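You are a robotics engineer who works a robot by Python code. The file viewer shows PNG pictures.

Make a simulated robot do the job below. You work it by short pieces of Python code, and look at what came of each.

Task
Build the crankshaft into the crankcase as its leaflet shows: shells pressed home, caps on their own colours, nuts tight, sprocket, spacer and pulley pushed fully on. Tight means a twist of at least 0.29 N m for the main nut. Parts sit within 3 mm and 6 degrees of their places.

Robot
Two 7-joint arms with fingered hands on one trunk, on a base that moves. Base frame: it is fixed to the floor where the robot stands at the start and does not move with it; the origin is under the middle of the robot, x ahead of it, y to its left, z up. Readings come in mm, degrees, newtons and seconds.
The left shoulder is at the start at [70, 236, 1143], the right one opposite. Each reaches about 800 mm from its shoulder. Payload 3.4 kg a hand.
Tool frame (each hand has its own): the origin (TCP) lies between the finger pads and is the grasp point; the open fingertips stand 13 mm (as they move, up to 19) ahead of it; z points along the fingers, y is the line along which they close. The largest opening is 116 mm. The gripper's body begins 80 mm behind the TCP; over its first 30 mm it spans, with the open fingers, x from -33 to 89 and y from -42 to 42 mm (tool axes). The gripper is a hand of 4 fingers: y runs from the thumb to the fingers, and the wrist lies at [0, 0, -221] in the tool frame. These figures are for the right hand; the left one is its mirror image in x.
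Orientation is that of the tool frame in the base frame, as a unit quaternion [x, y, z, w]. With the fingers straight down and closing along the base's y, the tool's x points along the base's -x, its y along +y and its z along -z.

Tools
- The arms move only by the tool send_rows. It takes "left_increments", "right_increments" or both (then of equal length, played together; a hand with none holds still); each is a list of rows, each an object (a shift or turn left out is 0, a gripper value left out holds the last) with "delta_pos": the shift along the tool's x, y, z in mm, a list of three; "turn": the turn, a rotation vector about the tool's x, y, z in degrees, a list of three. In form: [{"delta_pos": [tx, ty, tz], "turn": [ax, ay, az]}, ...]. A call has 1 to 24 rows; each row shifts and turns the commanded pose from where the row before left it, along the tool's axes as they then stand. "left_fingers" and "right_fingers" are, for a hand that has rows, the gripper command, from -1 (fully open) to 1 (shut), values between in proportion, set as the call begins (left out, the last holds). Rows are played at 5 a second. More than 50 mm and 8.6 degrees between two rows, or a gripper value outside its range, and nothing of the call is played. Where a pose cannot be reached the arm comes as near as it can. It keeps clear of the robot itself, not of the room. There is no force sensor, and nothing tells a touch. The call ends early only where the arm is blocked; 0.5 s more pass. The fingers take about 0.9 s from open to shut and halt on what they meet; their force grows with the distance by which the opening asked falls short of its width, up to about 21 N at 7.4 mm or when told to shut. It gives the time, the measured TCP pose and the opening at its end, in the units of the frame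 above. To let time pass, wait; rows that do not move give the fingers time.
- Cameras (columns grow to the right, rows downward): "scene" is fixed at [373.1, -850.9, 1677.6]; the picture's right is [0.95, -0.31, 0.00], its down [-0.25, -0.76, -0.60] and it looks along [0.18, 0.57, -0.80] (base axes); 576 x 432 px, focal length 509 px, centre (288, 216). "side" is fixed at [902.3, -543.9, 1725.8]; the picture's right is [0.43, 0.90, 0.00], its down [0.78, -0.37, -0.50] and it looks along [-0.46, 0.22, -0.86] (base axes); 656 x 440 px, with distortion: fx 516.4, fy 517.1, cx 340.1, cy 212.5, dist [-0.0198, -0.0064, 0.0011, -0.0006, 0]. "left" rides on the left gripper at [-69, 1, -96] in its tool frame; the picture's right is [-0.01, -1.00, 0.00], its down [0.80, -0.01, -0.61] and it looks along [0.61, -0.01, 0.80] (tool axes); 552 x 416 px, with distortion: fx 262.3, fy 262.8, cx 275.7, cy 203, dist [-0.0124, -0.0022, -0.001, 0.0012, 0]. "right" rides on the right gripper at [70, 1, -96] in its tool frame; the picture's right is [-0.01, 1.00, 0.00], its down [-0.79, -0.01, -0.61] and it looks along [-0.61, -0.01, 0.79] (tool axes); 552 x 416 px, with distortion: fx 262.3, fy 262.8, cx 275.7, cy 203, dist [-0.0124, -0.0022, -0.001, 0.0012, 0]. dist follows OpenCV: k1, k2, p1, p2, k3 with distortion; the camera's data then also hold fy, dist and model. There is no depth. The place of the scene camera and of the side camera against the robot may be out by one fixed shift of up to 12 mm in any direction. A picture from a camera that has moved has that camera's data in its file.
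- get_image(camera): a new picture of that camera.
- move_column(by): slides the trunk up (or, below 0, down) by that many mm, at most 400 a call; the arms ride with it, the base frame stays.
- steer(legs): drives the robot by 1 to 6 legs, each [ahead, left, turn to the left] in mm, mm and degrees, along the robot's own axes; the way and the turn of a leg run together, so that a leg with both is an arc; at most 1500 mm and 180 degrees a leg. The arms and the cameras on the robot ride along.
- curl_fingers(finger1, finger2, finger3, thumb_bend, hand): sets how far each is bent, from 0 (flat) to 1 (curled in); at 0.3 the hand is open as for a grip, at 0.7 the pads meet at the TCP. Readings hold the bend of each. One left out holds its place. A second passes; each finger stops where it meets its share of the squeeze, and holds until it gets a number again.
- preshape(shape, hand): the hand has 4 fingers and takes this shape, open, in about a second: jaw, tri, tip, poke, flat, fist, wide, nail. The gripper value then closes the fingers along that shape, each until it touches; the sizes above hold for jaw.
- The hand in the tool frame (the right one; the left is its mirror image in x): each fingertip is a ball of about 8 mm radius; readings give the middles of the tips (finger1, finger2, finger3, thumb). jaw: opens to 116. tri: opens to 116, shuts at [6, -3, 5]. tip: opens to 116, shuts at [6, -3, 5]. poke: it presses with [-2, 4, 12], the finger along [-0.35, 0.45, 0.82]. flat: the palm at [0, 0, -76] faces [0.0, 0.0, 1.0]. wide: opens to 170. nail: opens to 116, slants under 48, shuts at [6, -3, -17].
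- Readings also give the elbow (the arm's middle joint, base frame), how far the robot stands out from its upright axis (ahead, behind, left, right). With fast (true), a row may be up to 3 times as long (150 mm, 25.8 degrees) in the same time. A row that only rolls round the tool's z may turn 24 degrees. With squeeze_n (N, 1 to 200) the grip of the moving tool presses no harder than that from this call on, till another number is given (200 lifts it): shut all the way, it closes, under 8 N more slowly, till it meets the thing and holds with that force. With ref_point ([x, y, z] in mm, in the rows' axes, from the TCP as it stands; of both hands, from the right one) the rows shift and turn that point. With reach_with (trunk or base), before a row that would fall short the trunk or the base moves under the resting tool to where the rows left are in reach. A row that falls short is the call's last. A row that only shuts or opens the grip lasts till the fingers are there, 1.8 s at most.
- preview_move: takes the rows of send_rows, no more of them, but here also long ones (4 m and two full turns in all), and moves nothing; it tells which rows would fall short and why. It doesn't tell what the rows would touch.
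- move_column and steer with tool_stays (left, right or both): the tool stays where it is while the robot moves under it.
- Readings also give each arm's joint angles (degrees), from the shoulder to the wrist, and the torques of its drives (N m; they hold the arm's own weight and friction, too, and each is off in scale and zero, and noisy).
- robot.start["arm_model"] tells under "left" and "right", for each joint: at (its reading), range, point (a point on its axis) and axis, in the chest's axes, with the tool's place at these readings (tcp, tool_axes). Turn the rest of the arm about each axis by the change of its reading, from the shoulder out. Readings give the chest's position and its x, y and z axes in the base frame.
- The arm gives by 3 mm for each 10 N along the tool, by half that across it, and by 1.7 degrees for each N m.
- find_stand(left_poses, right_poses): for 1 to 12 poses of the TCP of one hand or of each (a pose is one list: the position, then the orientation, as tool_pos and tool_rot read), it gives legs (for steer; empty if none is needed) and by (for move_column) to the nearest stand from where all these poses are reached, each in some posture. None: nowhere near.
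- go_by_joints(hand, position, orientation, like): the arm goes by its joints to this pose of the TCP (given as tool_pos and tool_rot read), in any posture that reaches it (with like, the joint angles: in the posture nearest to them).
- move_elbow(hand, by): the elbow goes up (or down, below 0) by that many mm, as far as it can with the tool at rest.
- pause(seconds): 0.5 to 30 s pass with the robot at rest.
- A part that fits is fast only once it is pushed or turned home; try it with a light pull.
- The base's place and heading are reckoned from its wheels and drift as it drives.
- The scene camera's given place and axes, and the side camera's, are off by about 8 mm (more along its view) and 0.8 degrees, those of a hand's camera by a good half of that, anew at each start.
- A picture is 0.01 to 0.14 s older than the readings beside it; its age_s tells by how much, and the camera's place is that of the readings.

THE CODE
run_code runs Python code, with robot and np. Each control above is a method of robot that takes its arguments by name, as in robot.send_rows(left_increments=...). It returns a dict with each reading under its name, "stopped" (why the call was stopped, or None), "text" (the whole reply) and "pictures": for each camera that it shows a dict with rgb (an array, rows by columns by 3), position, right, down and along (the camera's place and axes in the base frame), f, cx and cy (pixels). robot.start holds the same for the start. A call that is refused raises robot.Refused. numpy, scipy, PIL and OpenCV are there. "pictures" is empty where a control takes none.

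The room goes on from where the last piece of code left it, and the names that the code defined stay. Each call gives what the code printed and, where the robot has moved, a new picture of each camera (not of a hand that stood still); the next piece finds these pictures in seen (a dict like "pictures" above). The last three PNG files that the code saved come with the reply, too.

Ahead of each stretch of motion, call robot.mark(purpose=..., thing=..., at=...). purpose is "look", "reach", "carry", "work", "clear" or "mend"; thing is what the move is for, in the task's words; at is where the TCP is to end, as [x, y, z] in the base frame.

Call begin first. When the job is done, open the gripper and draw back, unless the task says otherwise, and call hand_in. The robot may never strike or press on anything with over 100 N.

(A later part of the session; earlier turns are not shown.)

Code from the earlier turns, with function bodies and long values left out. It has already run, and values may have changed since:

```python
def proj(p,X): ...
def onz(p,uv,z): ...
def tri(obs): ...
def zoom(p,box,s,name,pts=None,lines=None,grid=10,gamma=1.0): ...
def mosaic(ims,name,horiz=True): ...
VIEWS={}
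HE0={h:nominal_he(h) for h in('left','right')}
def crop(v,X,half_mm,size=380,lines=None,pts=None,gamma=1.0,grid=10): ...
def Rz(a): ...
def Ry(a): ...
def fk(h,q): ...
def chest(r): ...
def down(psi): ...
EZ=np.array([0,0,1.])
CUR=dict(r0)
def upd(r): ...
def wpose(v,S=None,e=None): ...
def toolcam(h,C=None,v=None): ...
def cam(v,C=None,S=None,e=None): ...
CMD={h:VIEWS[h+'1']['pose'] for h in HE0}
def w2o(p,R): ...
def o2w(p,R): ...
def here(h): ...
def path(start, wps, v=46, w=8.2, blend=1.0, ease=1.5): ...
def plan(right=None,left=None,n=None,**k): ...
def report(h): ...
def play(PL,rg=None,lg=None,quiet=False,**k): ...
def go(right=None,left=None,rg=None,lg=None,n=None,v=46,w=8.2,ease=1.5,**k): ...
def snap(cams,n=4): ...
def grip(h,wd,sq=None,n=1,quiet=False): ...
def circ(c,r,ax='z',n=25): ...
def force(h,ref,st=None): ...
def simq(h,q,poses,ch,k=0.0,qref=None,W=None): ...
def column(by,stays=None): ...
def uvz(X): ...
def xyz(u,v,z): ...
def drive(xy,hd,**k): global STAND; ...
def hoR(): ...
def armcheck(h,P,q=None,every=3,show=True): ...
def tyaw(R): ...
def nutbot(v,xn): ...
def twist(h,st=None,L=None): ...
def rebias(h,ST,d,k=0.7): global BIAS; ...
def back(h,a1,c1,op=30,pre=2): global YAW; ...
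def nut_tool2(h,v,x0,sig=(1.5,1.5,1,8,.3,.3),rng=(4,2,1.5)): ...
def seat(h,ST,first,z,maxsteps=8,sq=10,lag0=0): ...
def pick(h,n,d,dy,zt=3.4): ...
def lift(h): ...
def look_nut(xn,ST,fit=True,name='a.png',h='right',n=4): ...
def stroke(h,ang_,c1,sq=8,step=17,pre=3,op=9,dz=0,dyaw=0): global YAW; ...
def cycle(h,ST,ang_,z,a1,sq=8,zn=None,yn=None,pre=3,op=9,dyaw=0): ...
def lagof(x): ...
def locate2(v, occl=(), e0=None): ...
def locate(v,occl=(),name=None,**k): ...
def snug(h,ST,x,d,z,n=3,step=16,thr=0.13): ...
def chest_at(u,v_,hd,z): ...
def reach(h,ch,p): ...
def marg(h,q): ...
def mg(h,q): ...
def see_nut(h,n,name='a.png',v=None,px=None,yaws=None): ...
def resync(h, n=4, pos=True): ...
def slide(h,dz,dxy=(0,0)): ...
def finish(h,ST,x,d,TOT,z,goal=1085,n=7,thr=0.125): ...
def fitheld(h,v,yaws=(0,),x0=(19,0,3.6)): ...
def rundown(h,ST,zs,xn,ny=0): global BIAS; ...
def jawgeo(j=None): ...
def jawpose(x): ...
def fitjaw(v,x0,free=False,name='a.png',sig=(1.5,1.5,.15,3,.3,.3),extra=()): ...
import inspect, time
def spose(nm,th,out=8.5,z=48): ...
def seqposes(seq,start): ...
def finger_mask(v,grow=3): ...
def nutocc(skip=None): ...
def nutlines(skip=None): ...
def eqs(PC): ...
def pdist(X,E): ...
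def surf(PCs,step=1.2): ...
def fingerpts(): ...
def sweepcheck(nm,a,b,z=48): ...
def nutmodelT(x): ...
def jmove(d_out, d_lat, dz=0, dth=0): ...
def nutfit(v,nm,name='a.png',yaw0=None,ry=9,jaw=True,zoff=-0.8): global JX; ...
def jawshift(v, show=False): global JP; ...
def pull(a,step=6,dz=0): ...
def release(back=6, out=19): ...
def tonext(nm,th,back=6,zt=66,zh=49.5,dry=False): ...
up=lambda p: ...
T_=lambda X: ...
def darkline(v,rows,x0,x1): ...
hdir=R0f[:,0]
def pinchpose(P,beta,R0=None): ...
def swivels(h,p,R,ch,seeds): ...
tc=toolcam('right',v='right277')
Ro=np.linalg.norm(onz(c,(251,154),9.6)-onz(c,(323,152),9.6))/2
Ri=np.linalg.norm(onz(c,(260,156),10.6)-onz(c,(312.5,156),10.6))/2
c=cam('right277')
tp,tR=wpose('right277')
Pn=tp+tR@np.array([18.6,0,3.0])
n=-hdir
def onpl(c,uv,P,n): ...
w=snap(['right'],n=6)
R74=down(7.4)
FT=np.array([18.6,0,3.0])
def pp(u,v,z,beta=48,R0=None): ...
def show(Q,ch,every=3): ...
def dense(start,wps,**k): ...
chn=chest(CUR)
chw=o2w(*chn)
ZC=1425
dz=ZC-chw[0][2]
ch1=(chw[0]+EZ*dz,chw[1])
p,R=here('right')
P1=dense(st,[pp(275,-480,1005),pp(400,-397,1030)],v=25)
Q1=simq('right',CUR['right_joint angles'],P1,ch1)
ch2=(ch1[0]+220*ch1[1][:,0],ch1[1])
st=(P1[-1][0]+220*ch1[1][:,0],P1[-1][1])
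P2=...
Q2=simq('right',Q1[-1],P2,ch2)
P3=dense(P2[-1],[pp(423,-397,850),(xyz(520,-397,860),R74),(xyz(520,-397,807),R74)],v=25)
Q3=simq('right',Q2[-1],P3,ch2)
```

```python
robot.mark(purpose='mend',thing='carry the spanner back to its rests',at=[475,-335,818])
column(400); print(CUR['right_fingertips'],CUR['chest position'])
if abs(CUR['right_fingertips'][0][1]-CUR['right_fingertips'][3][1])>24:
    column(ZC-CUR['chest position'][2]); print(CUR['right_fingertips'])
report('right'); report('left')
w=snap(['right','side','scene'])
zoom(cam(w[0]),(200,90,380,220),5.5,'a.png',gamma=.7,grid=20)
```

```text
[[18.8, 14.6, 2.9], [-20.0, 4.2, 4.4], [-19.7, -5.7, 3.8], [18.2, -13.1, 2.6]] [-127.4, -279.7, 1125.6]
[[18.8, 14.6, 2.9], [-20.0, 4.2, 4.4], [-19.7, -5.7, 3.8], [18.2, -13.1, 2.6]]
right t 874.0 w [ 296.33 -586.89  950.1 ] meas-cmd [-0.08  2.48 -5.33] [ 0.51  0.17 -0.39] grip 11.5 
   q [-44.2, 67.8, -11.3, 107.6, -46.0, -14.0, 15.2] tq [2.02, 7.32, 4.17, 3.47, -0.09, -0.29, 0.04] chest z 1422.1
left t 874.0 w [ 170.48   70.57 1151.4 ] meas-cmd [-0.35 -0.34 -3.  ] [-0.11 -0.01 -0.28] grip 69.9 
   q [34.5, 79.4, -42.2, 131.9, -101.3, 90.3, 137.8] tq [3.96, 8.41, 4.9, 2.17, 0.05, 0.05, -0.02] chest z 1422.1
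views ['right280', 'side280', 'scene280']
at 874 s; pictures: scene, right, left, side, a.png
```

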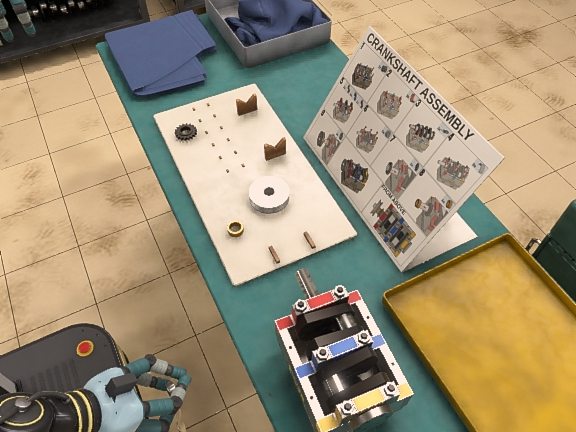

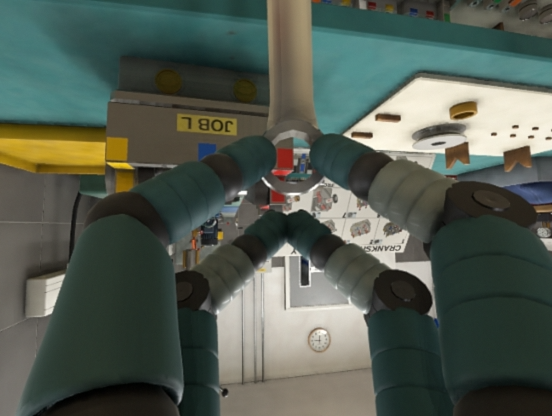

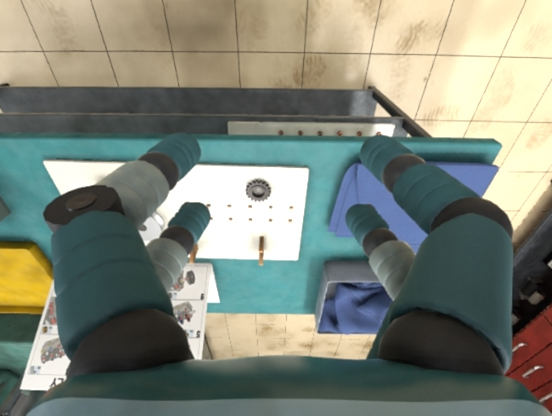

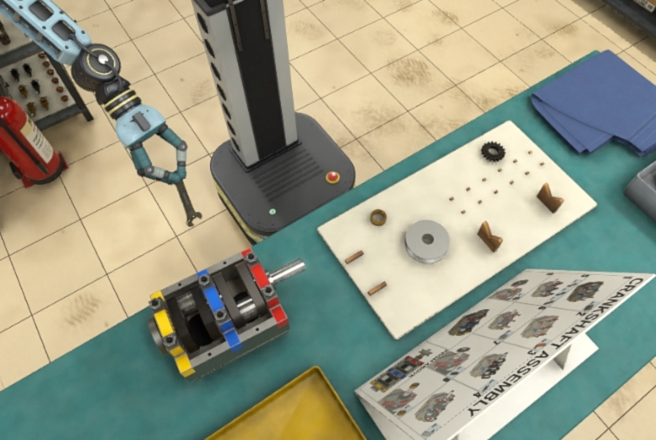

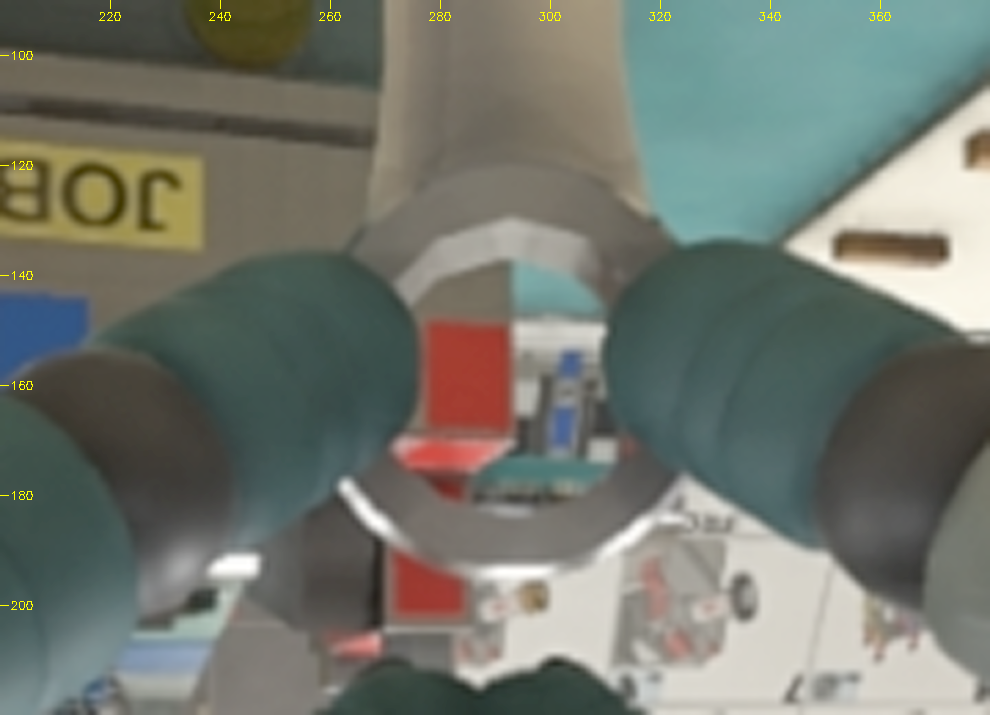

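```python
for hh in HE0: CMD[hh]=(CMD[hh][0]-EZ*2.5,CMD[hh][1])
go(right=[pp(275,-480,1005),pp(400,-397,1025)],v=22,ease=3); print(CUR['right_fingertips'])
x,y,h=CUR['robot x, y, heading']
drive(np.array([x,y])+215*Rz(h)[:2,0],h); report('right'); report('left'); print(CUR['right_fingertips'])
w=snap(['right','side','scene','left']); tp,tR=wpose(w[0]); print(uvz(tp+tR@FT))
zoom(cam(w[0]),(200,90,380,220),5.5,'a.png',gamma=.7,grid=20)
```

```text
right t 878.7 w [ 459.61 -337.85 1040.7 ] meas-cmd [ 1.64  3.04 -0.13] [ 0.33  0.24 -0.44] grip 11.5 
   q [19.2, 29.1, -44.5, 100.5, -3.4, -61.9, -34.8] tq [9.24, 2.14, 4.02, 6.02, -0.62, 0.39, 0.05] chest z 1423.0
[[18.8, 14.6, 2.9], [-20.0, 4.2, 4.4], [-19.7, -5.7, 3.8], [18.2, -13.1, 2.6]]
base [84.8, -240.7, 9.9] t 880.8
right t 880.8 w [ 672.83 -306.36 1042.1 ] meas-cmd [-3.04  3.18  1.27] [ 0.38 -0.02 -0.3 ] grip 11.5 
   q [19.0, 29.3, -44.5, 100.9, -3.5, -62.0, -34.8] tq [10.02, 1.41, 3.92, 5.86, -0.55, 0.53, -0.03] chest z 1423.2
left t 880.8 w [ 384.32  103.85 1153.9 ] meas-cmd [-7.99 -0.93  2.  ] [-0.22 -0.13 -0.01] grip 69.9 
   q [34.3, 80.1, -42.1, 132.6, -101.0, 89.9, 138.0] tq [3.98, 7.74, 4.61, 1.65, -0.12, -0.01, -0.01] chest z 1423.2
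[[18.8, 14.6, 2.9], [-20.0, 4.2, 4.4], [-19.7, -5.7, 3.8], [18.2, -13.1, 2.6]]
views ['right281', 'side281', 'scene281', 'left281']
[ 617.41 -390.16 1026.76]
at 881 s; pictures: scene, right, left, side, a.png
```

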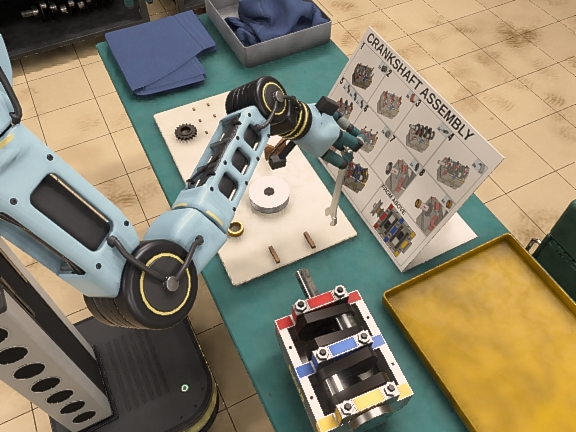

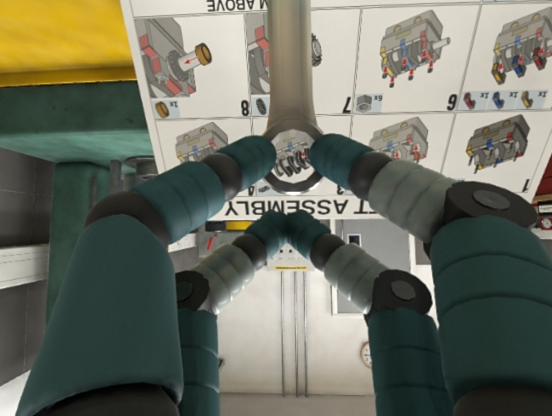

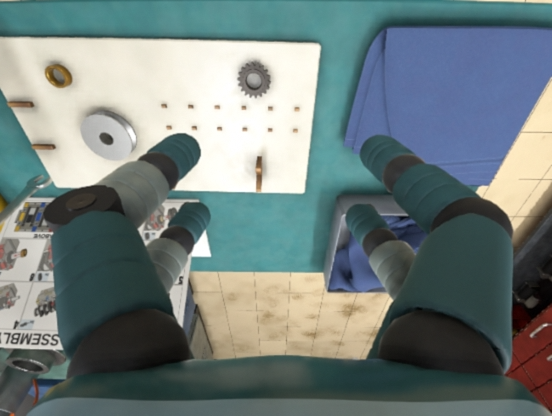

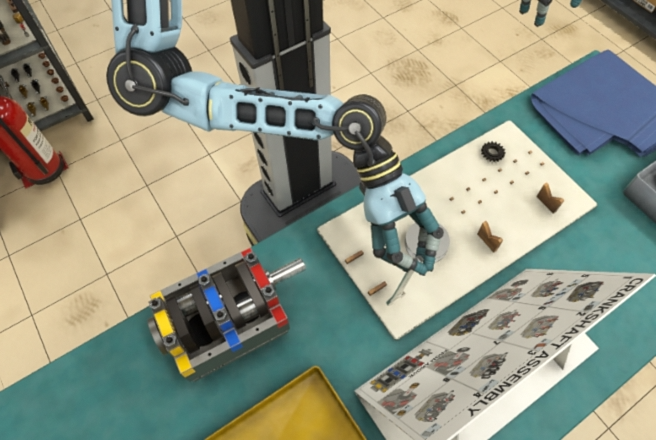

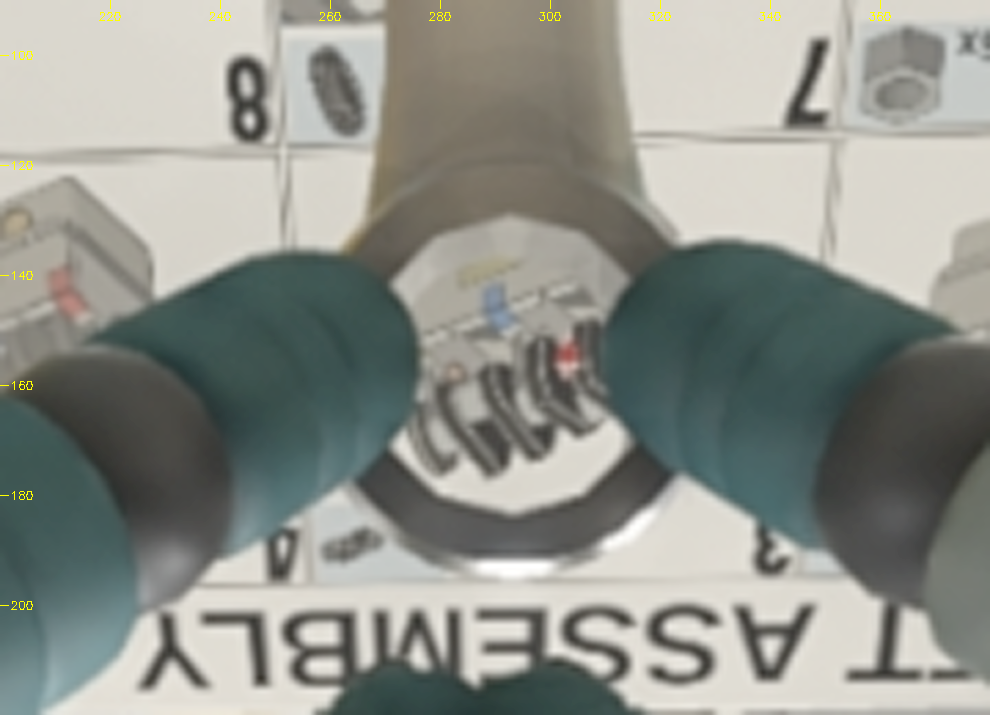

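```python
for hh,d in (('left',[-6.5,-1,3]),('right',[-5,0.5,2])): CMD[hh]=(CMD[hh][0]+d,CMD[hh][1])
tp,tR=wpose('right281'); Pn=tp+tR@FT; tip=Pn-EZ*198
ims=[crop(v,Pn-EZ*175,45,450,lines=[np.array([Pn,tip])]) for v in ('side281','scene281','left281')]; mosaic(ims,'a.png')
SPK=np.array([423.7,68.6,802.3])
rests=[np.array([xyz(u+a,-397+b,798.4) for a,b in((-4,-20),(4,-20),(4,20),(-4,20),(-4,-20))]) for u in (558,480)]
mosaic([crop('left261',SPK,45,450,lines=[circ(SPK,18.5),circ(SPK,12.3)]),crop('left281',SPK,45,450,lines=[circ(SPK,18.5),circ(SPK,12.3)]),crop('left281',xyz(519,-380,798),70,450,lines=rests)],'b.png')
```

```text
at 881 s; pictures: a.png, b.png
```

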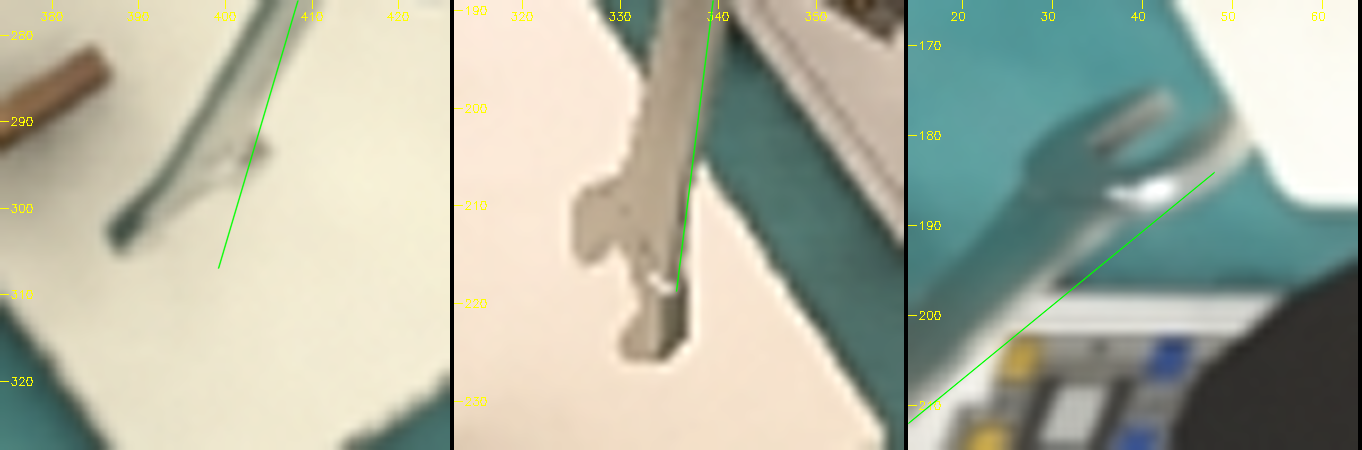

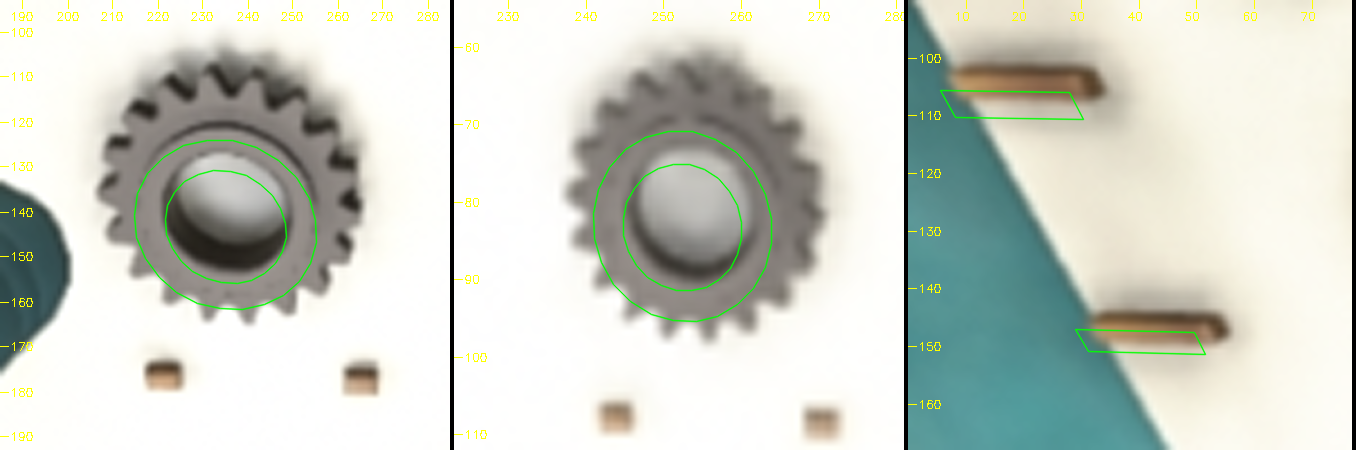

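```python
w1=snap(['side','scene'],n=1); time.sleep(0.3); w2=snap(['side','scene'],n=1)
mosaic([crop(v,Pn-EZ*165,55,340,lines=[np.array([Pn,tip])]) for v in (w1[0],w2[0],w1[1],w2[1])],'a.png')
print([VIEWS[v].get('clock') for v in w1+w2], VIEWS[w1[0]].keys())
```

```text
views ['side282', 'scene282']
views ['side283', 'scene283']
[None, None, None, None] dict_keys(['cam', 'pic', 'pose', 'stand', 'tips', 'state'])
at 881 s; pictures: a.png
```

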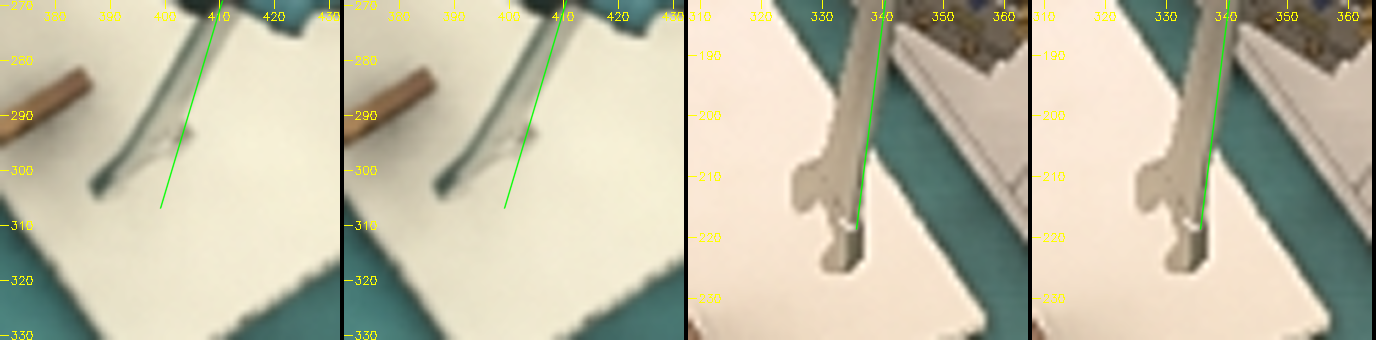

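```python
for nm_,s_,c_,l_ in (('near',(387.8,303.8),(333.8,225.8),(43,176)),('far',(403.5,294),(326.8,216),(51.5,178.5))):
    X,e=tri([(cam('side281'),s_),(cam('scene281'),c_),(cam('left281'),l_)]); print(nm_,uvz(X),e,'from pinch',uvz(X)-uvz(Pn),np.linalg.norm(X-Pn).round(1))
    X,e=tri([(cam('side281'),s_),(cam('scene281'),c_)]); print('   ',uvz(X),e)
print(uvz(Pn),tyaw(tR@Ry(48)))
```

```text
near [ 603.72 -400.98  822.66] [array([2. , 1.3]), array([-1.7,  0.9]), array([-1.7,  0.3])] from pinch [ -13.69  -10.82 -204.09] 204.8
    [ 602.96 -406.52  834.4 ] [array([-0.2,  0.4]), array([-0.3, -0.3])]
far [ 602.9  -373.54  831.16] [array([-1.5,  1.5]), array([-1.1, -1.4]), array([0.5, 0.2])] from pinch [ -14.52   16.62 -195.6 ] 196.8
    [ 603.29 -372.3   828.96] [array([-1. ,  1.8]), array([-1.3, -1.3])]
[ 617.41 -390.16 1026.76] 6.684873647218507
at 881 s; pictures: none, as the robot has not moved
```

```python
p,R=here('right'); Pc=uvz(p+R@FT); ERR=uvz(Pn)-Pc; print(Pc,ERR)
R74=Rz(0.6)@R@Ry(48); print(tyaw(R74))
def pq(u,v,z): return pp(u-ERR[0]*0.5,v-ERR[1]*0.5,z+1.0)
REFF=dict(CUR)
go(right=[pq(648,-398,1000)+(14,),pq(645,-398,993.5)+(8,),pq(575,-398,984.5)+(14,),pq(552,-398,981)+(14,)],ease=1.5); force('right',REFF); print(CUR['right_fingertips'])
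w=snap(['right','side','scene','left']); tp,tR=wpose(w[0]); Pn=tp+tR@FT; print(uvz(Pn))
mosaic([crop(v,xyz(590,-397,810),60,450,lines=rests) for v in w[1:]],'a.png')
zoom(cam(w[0]),(200,90,380,220),5.5,'b.png',gamma=.7,grid=20)
```

```text
[ 615.23 -392.75 1027.  ] [ 2.19  2.59 -0.24]
7.500000000000004
right t 883.9 w [ 612.75 -319.79  996.9 ] meas-cmd [ 4.83  3.95 -0.93] [ 0.23  0.23 -0.33] grip 11.8 
   q [7.5, 33.0, -45.6, 106.2, -12.7, -58.4, -27.9] tq [6.03, 2.76, 2.74, 5.21, -0.36, 0.17, 0.06] chest z 1421.7
   push on the world F [-8.5  -6.16 -1.55] M [ 0.81 -1.2   0.57]
[[18.8, 14.6, 2.9], [-20.0, 4.2, 4.4], [-19.7, -5.7, 3.8], [19.5, -12.7, 3.0]]
views ['right284', 'side284', 'scene284', 'left284']
[ 555.5  -395.95  980.44]
at 884 s; pictures: scene, right, left, side, a.png, b.png
```

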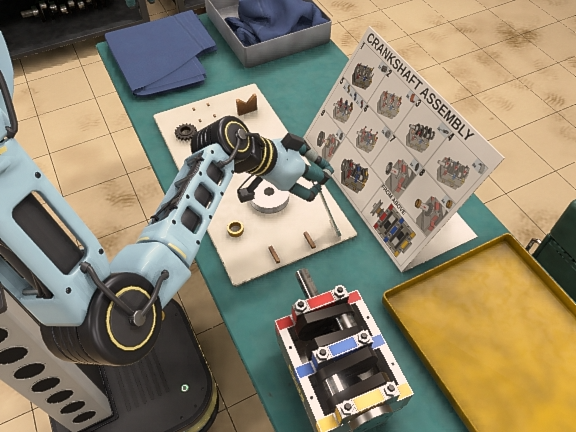

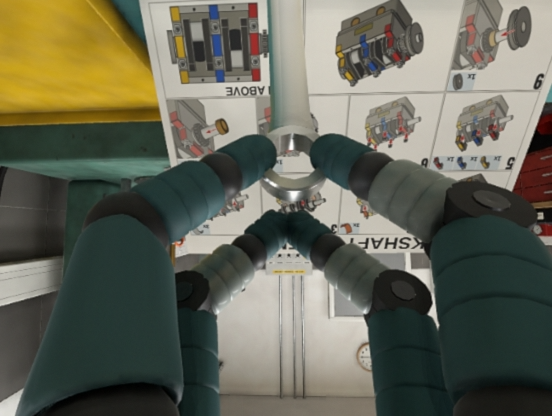

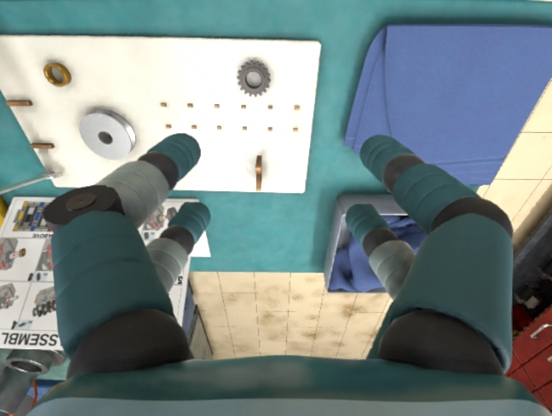

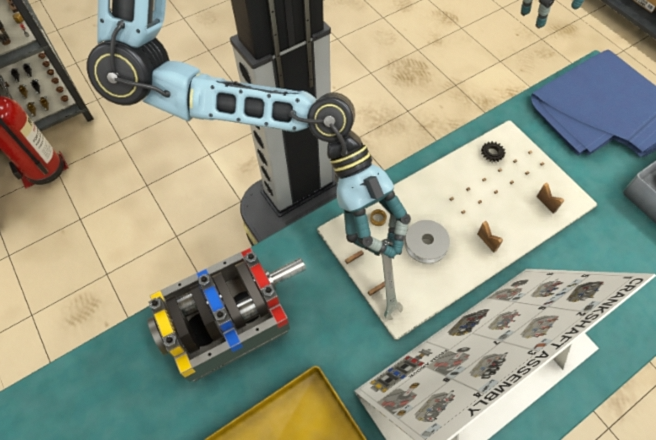

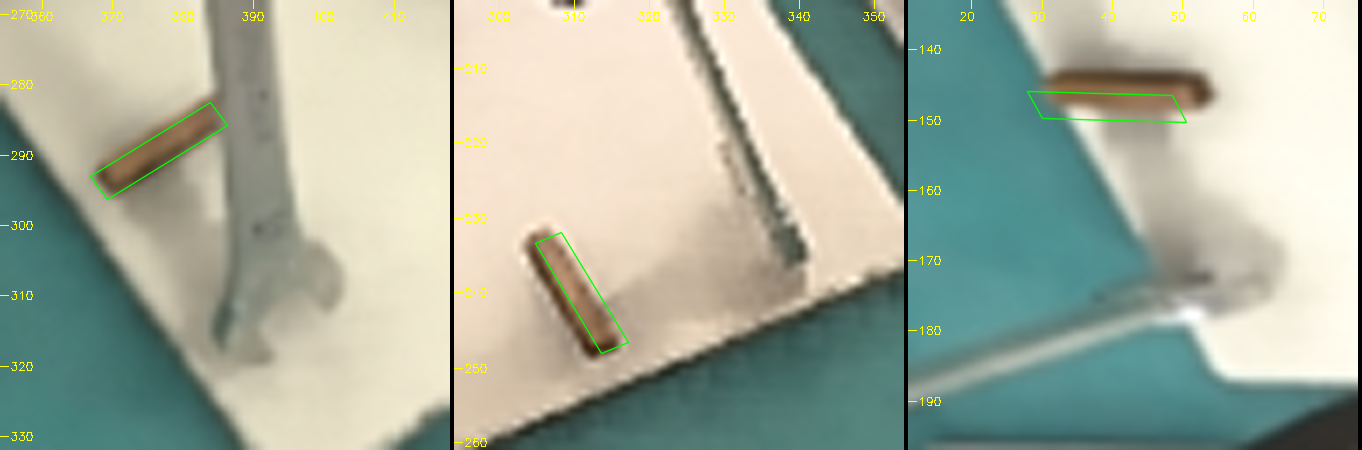

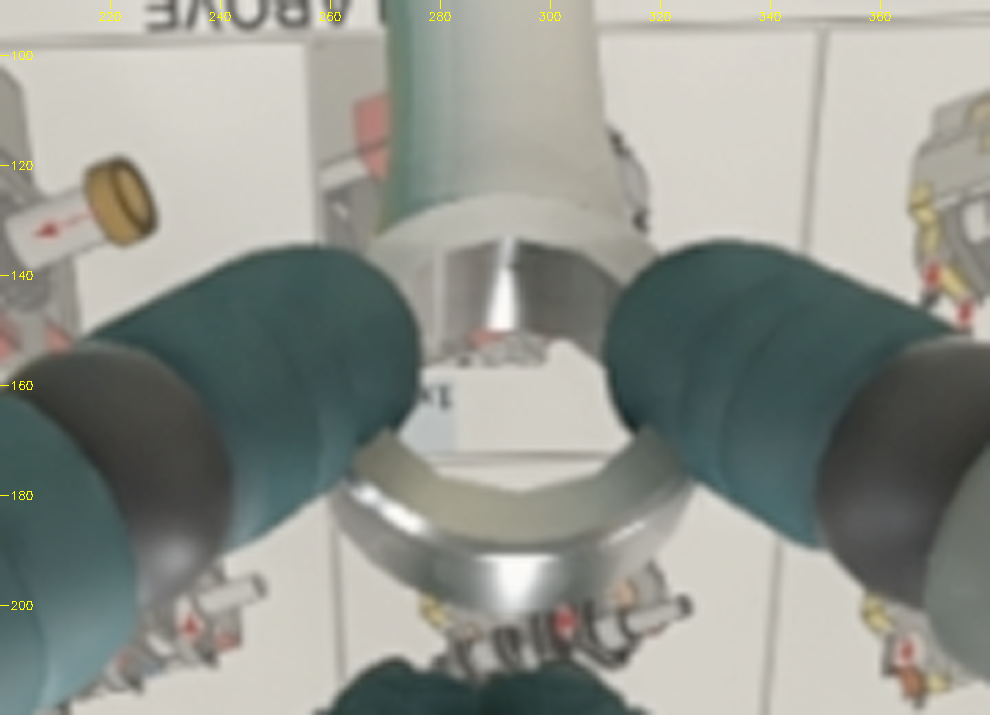

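```python
T1=uvz(onz(cam('side284'),(389.5,318.8),791)); T2=uvz(onz(cam('scene284'),(339.5,236.5),791)); print(T1,T2)
ut=(T1[0]+T2[0])/2; Pn_=uvz(Pn); L=np.hypot(ut-Pn_[0],Pn_[2]-791); a0=np.degrees(np.arctan2(Pn_[2]-791,ut-Pn_[0])); print(ut,L,a0)
p,R=here('right'); ERR=Pn_-uvz(p+R@FT); print(ERR); ERR=np.array([5,3,0])
wps=[]
for a in (58,46,34,22,12,5):
    s=(a0-a)/(a0-3); uc=ut+(621-ut)*s
    wps.append(pq(uc-199*np.cos(np.radians(a)),-397.5,791+199*np.sin(np.radians(a))-1.0)+(24 if a>10 else 12,))
go(right=wps,ease=2); print(CUR['right_fingertips']); REFF=dict(CUR)
w=snap(['right','side','scene']); tp,tR=wpose(w[0]); Pn=tp+tR@FT; print(uvz(Pn))
mosaic([crop(v,xyz(520,-397,800),125,600,lines=rests) for v in w[1:]],'a.png')
zoom(cam(w[0]),(180,70,400,240),5,'b.png',gamma=.8,grid=20)
```

```text
[ 617.6  -408.12  791.  ] [ 618.05 -411.22  791.  ]
617.8249852691313 199.42631356561026 71.78992898840733
[ 4.6   3.35 -1.56]
right t 887.1 w [ 482.52 -336.74  824.2 ] meas-cmd [4.3  3.55 0.03] [ 0.23  0.23 -0.33] grip 11.7 
   q [-9.1, 24.0, -50.3, 80.6, -53.3, -40.3, 5.4] tq [2.98, 0.8, 0.59, 4.88, -0.35, -0.07, -0.03] chest z 1421.7
[[19.8, 15.0, 2.3], [-20.0, 4.2, 4.4], [-18.9, -7.0, 4.3], [17.8, -14.3, 3.7]]
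views ['right285', 'side285', 'scene285']
[ 424.79 -394.85  809.17]
at 887 s; pictures: scene, right, side, a.png, b.png
```

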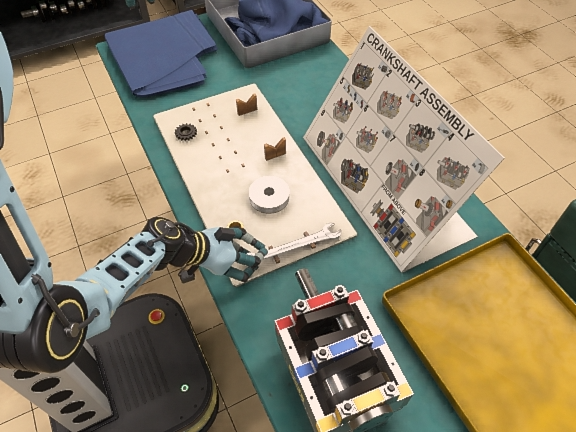

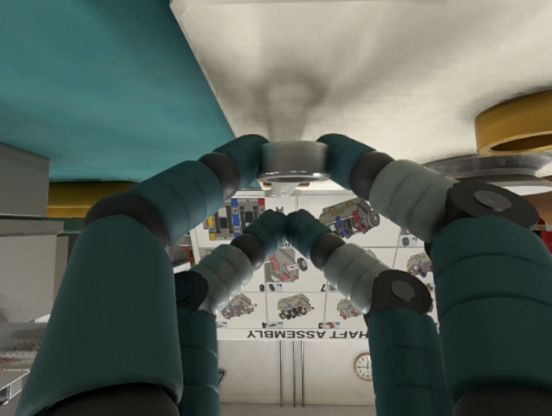

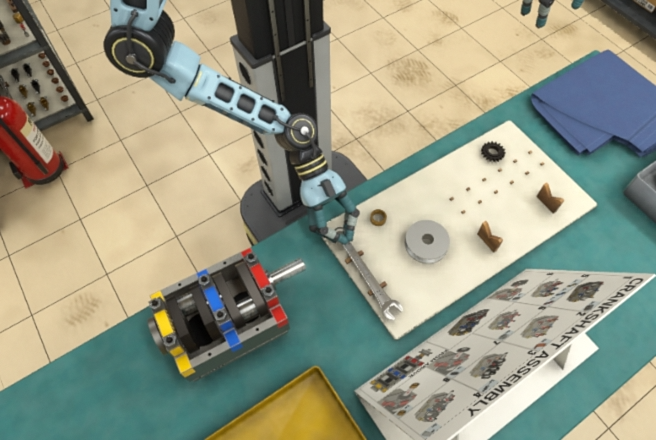

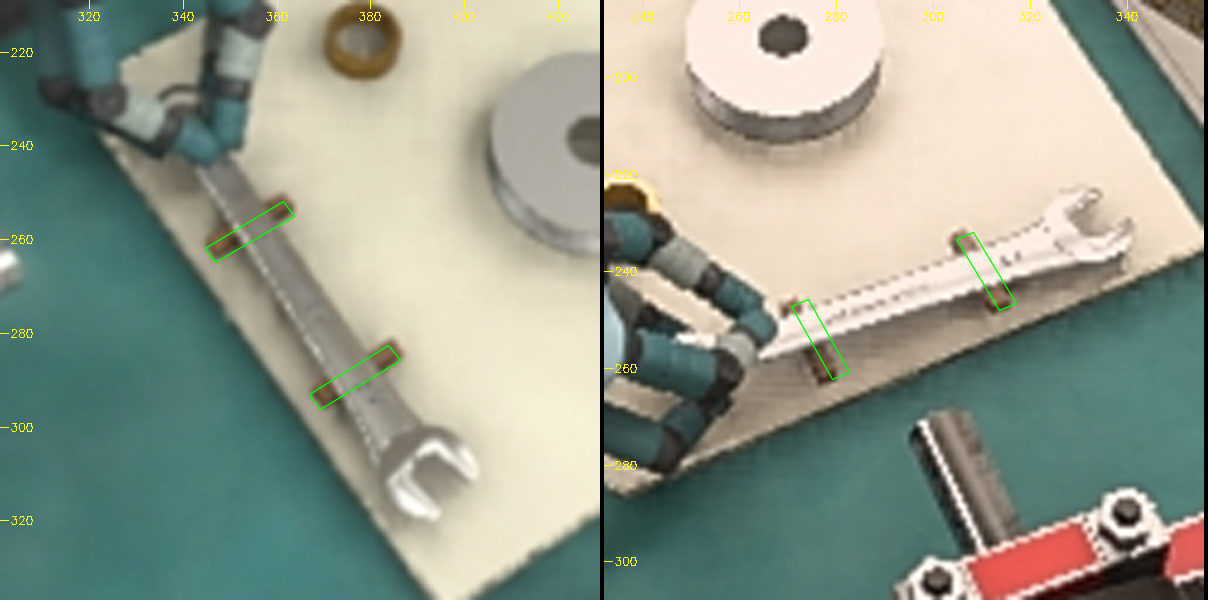

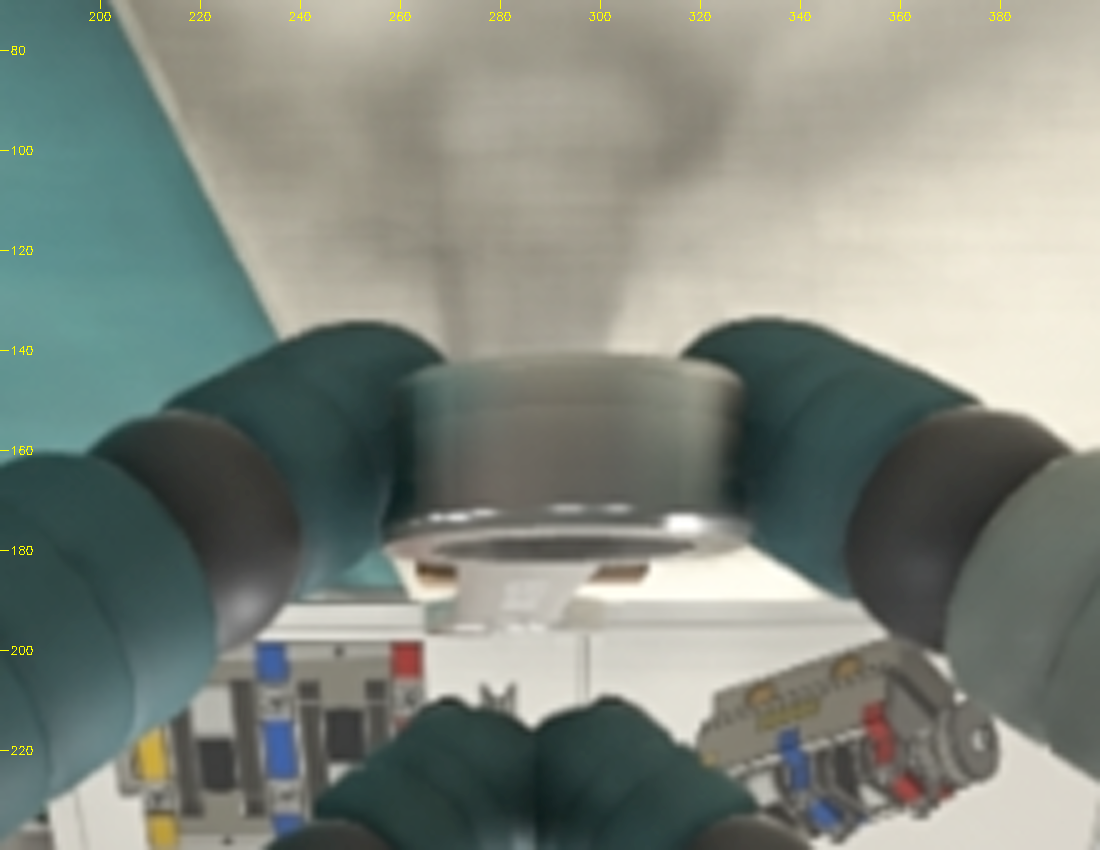

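```python
p,R=here('right'); v74=Rz(7.4)[:,1]
go(right=[(p-EZ*8.0-v74*1.0,R)],v=5); force('right',REFF)
grip('right',42,quiet=True)
p,R=here('right'); Pq=p+R@FT
robot.mark(purpose='mend',thing='grip the spanner anew at its balance point',at=w2o(xyz(523,-397,806),R)[0].round().tolist())
PL=plan(right=[(p+EZ*28,R,14),pinchpose(xyz(470,-399,848),20,R74),(xyz(521,-399,842),R74)],v=25); armcheck('right',PL['right']); play(PL,rg=34)
column(1235-CUR['chest position'][2],stays='right'); report('right'); report('left')
w=snap(['right','side']); c=cam(w[0]); zoom(c,(170,0,410,360),3,'a.png',gamma=.9,grid=20,lines=[proj(c,l) for l in rests])
```

```text
right t 888.4 w [ 481.23 -336.12  816.6 ] meas-cmd [2.85 5.14 0.43] [ 0.23  0.23 -0.33] grip 11.4 
   q [-8.6, 23.1, -50.3, 77.9, -55.1, -39.2, 7.5] tq [2.22, 0.79, 0.37, 3.47, -0.12, 0.05, 0.04] chest z 1421.7
   push on the world F [ 1.09  0.93 -6.76] M [ 0.08 -0.62 -0.11]
0 [ -9  25 -50  80 -54 -39   7] elbow [ 113 -575 1166] wrist [ 266 -400  969] tcp [ 430 -400  820]
3 [ -5  30 -51  91 -28 -46 -13] elbow [ 132 -597 1174] wrist [ 305 -400 1018] tcp [ 447 -400  848]
6 [ 14  27 -51  83  16 -61 -41] elbow [ 214 -583 1181] wrist [ 428 -399 1066] tcp [ 492 -399  854]
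9 [ 28  16 -50  57  34 -69 -59] elbow [ 279 -529 1195] wrist [ 521 -399 1063] tcp [ 521 -399  842]
right t 893.2 w [ 570.07 -326.05  840.9 ] meas-cmd [ 1.98  2.55 -1.1 ] [ 0.33  0.14 -0.32] grip 34.8 
   q [27.9, 14.8, -48.5, 56.4, 32.7, -68.8, -58.4] tq [10.76, 0.03, 2.41, 4.16, 0.07, -0.02, 0.0] chest z 1422.1
right t 896.6 w [ 570.79 -324.46  839.9 ] meas-cmd [ 2.68  4.15 -2.1 ] [ 0.34  0.02 -0.32] grip 34.8 
   q [30.9, 27.5, -42.7, 95.0, 40.6, -99.6, -47.3] tq [10.76, 1.19, 3.9, 4.44, 0.04, -0.07, 0.01] chest z 1237.0
left t 896.6 w [386.53 104.52 966.2 ] meas-cmd [ 0.71  0.77 -1.6 ] [-0.22 -0.13 -0.01] grip 69.9 
   q [34.0, 79.8, -41.8, 132.4, -101.2, 90.0, 137.9] tq [4.1, 8.41, 4.63, 1.72, -0.05, 0.01, -0.01] chest z 1237.0
views ['right286', 'side286']
at 897 s; pictures: scene, right, left, side, a.png
```

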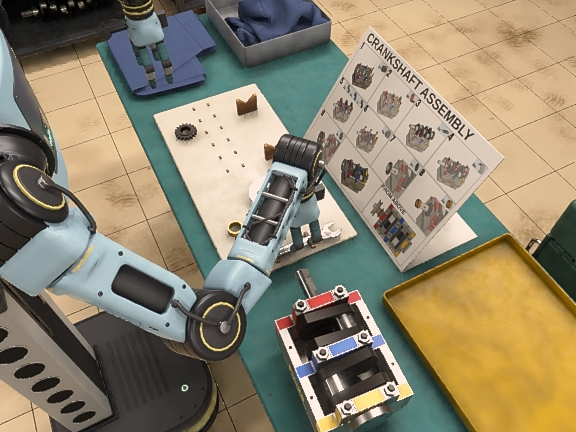

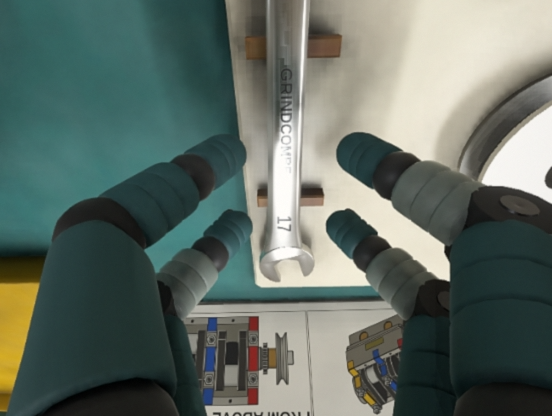

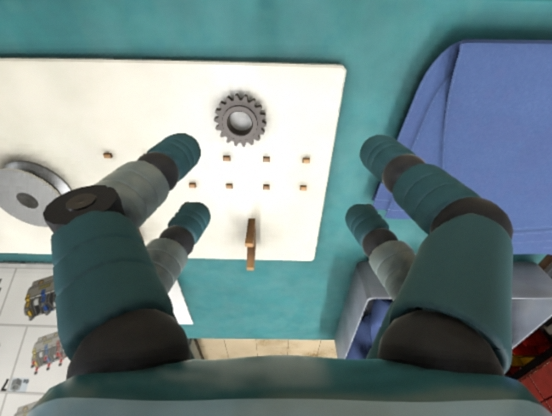

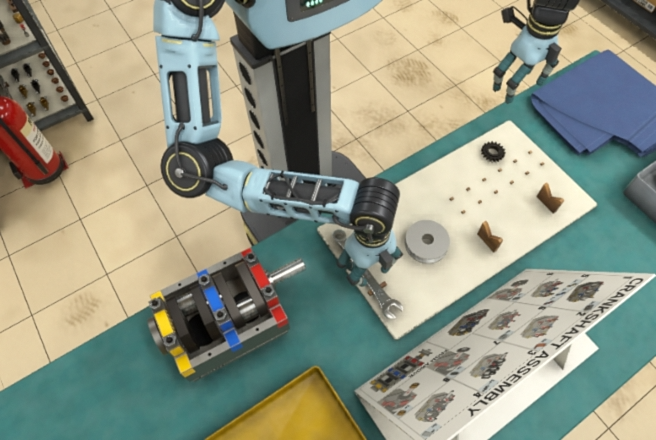

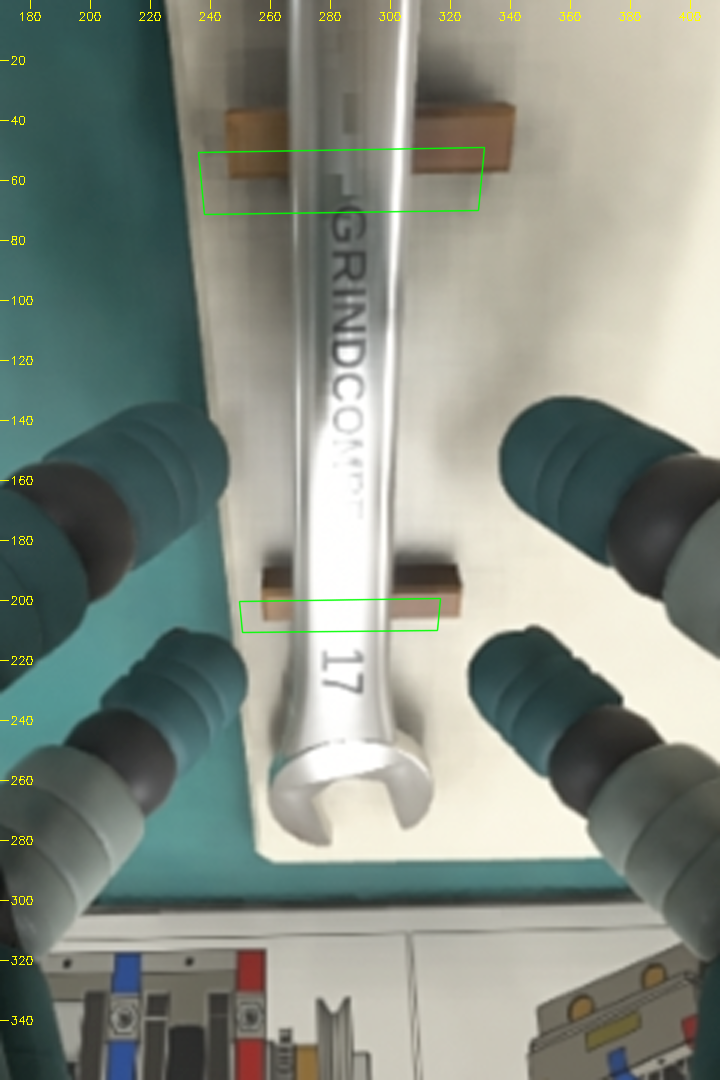

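```python
c=cam('right286'); tp,tR=wpose('right286')
def edges(v,row,x0,x1):
    G=VIEWS[v]['pic']['rgb'].astype(float); g=np.linalg.norm(np.diff(G[row-2:row+3,x0:x1].mean(0),axis=0),axis=1); return [(x0+i+1,round(g[i])) for i in range(1,len(g)-1) if g[i]>14 and g[i]>=g[i-1] and g[i]>=g[i+1]]
for row in (20,47,100,150,193): print(row,edges('right286',row,240,345))
pts=[]
for row,l,r_ in [(47,266,308),(201,267,300.5)]:
    a,b=onz(c,(l,row),802),onz(c,(r_,row),802); pts.append(tR.T@((a+b)/2-tp)); print(pts[-1],np.linalg.norm(a-b))
print('throat',T_(onz(c,(275,266),805.4)),T_(onz(c,(299,262),805.4)),'rests',T_(onz(c,(293,47),798.4)),T_(onz(c,(290,202),798.4)))
```

```text
20 [(266, 50), (270, 25), (275, 15), (303, 103), (305, 75), (309, 92)]
47 [(267, 41), (275, 21), (293, 15), (301, 83), (304, 87), (307, 65), (341, 50)]
100 [(268, 20), (270, 30), (273, 20), (275, 29), (279, 15), (286, 36), (288, 15), (292, 27), (300, 116), (302, 94), (305, 40)]
150 [(246, 89), (267, 16), (269, 103), (273, 63), (291, 14), (295, 30), (297, 44), (300, 103), (302, 71), (336, 106)]
193 [(246, 91), (248, 16), (257, 142), (268, 100), (273, 88), (294, 28), (296, 48), (299, 84), (301, 83), (324, 128)]
[49.61 -1.   38.28] 17.012795144055247
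[-27.92  -1.66  38.3 ] 19.4878253643784
throat [-81.6  -7.4  34.9] [-77.6   9.1  35. ] rests [49.2  1.6 41.9] [-31.4   2.2  41.9]
at 897 s; pictures: none, as the robot has not moved
```

```python
p,R=here('right'); t=p+R@np.array([4,-1.2,0]); t[2]=808.2
go(right=[(np.r_[t[:2],822],Rz(-0.4)@R),(t,Rz(-0.4)@R,8)],v=16,rg=26,squeeze_n=10); print(CUR['right_fingertips']); REFF=dict(CUR)
w=snap(['right'],n=6); c=cam(w[0]); mosaic([zoom(cam('right286'),(230,20,350,300),3.6,None,gamma=1.2,grid=10),zoom(c,(215,40,365,320),3.6,None,gamma=1.2,grid=10)],'a.png')
```

```text
right t 898.1 w [ 567.25 -327.21  805.6 ] meas-cmd [ 2.97  3.11 -2.6 ] [0.34 0.02 0.08] grip 25.6 
   q [28.7, 27.1, -44.2, 91.5, 38.8, -94.5, -48.5] tq [9.68, 1.3, 3.52, 4.35, 0.0, 0.07, 0.05] chest z 1236.9
[[19.7, 21.6, 4.4], [-19.2, 21.2, 5.1], [-20.4, -20.6, 4.8], [18.1, -20.9, 5.2]]
views ['right287']
at 898 s; pictures: scene, right, side, a.png
```

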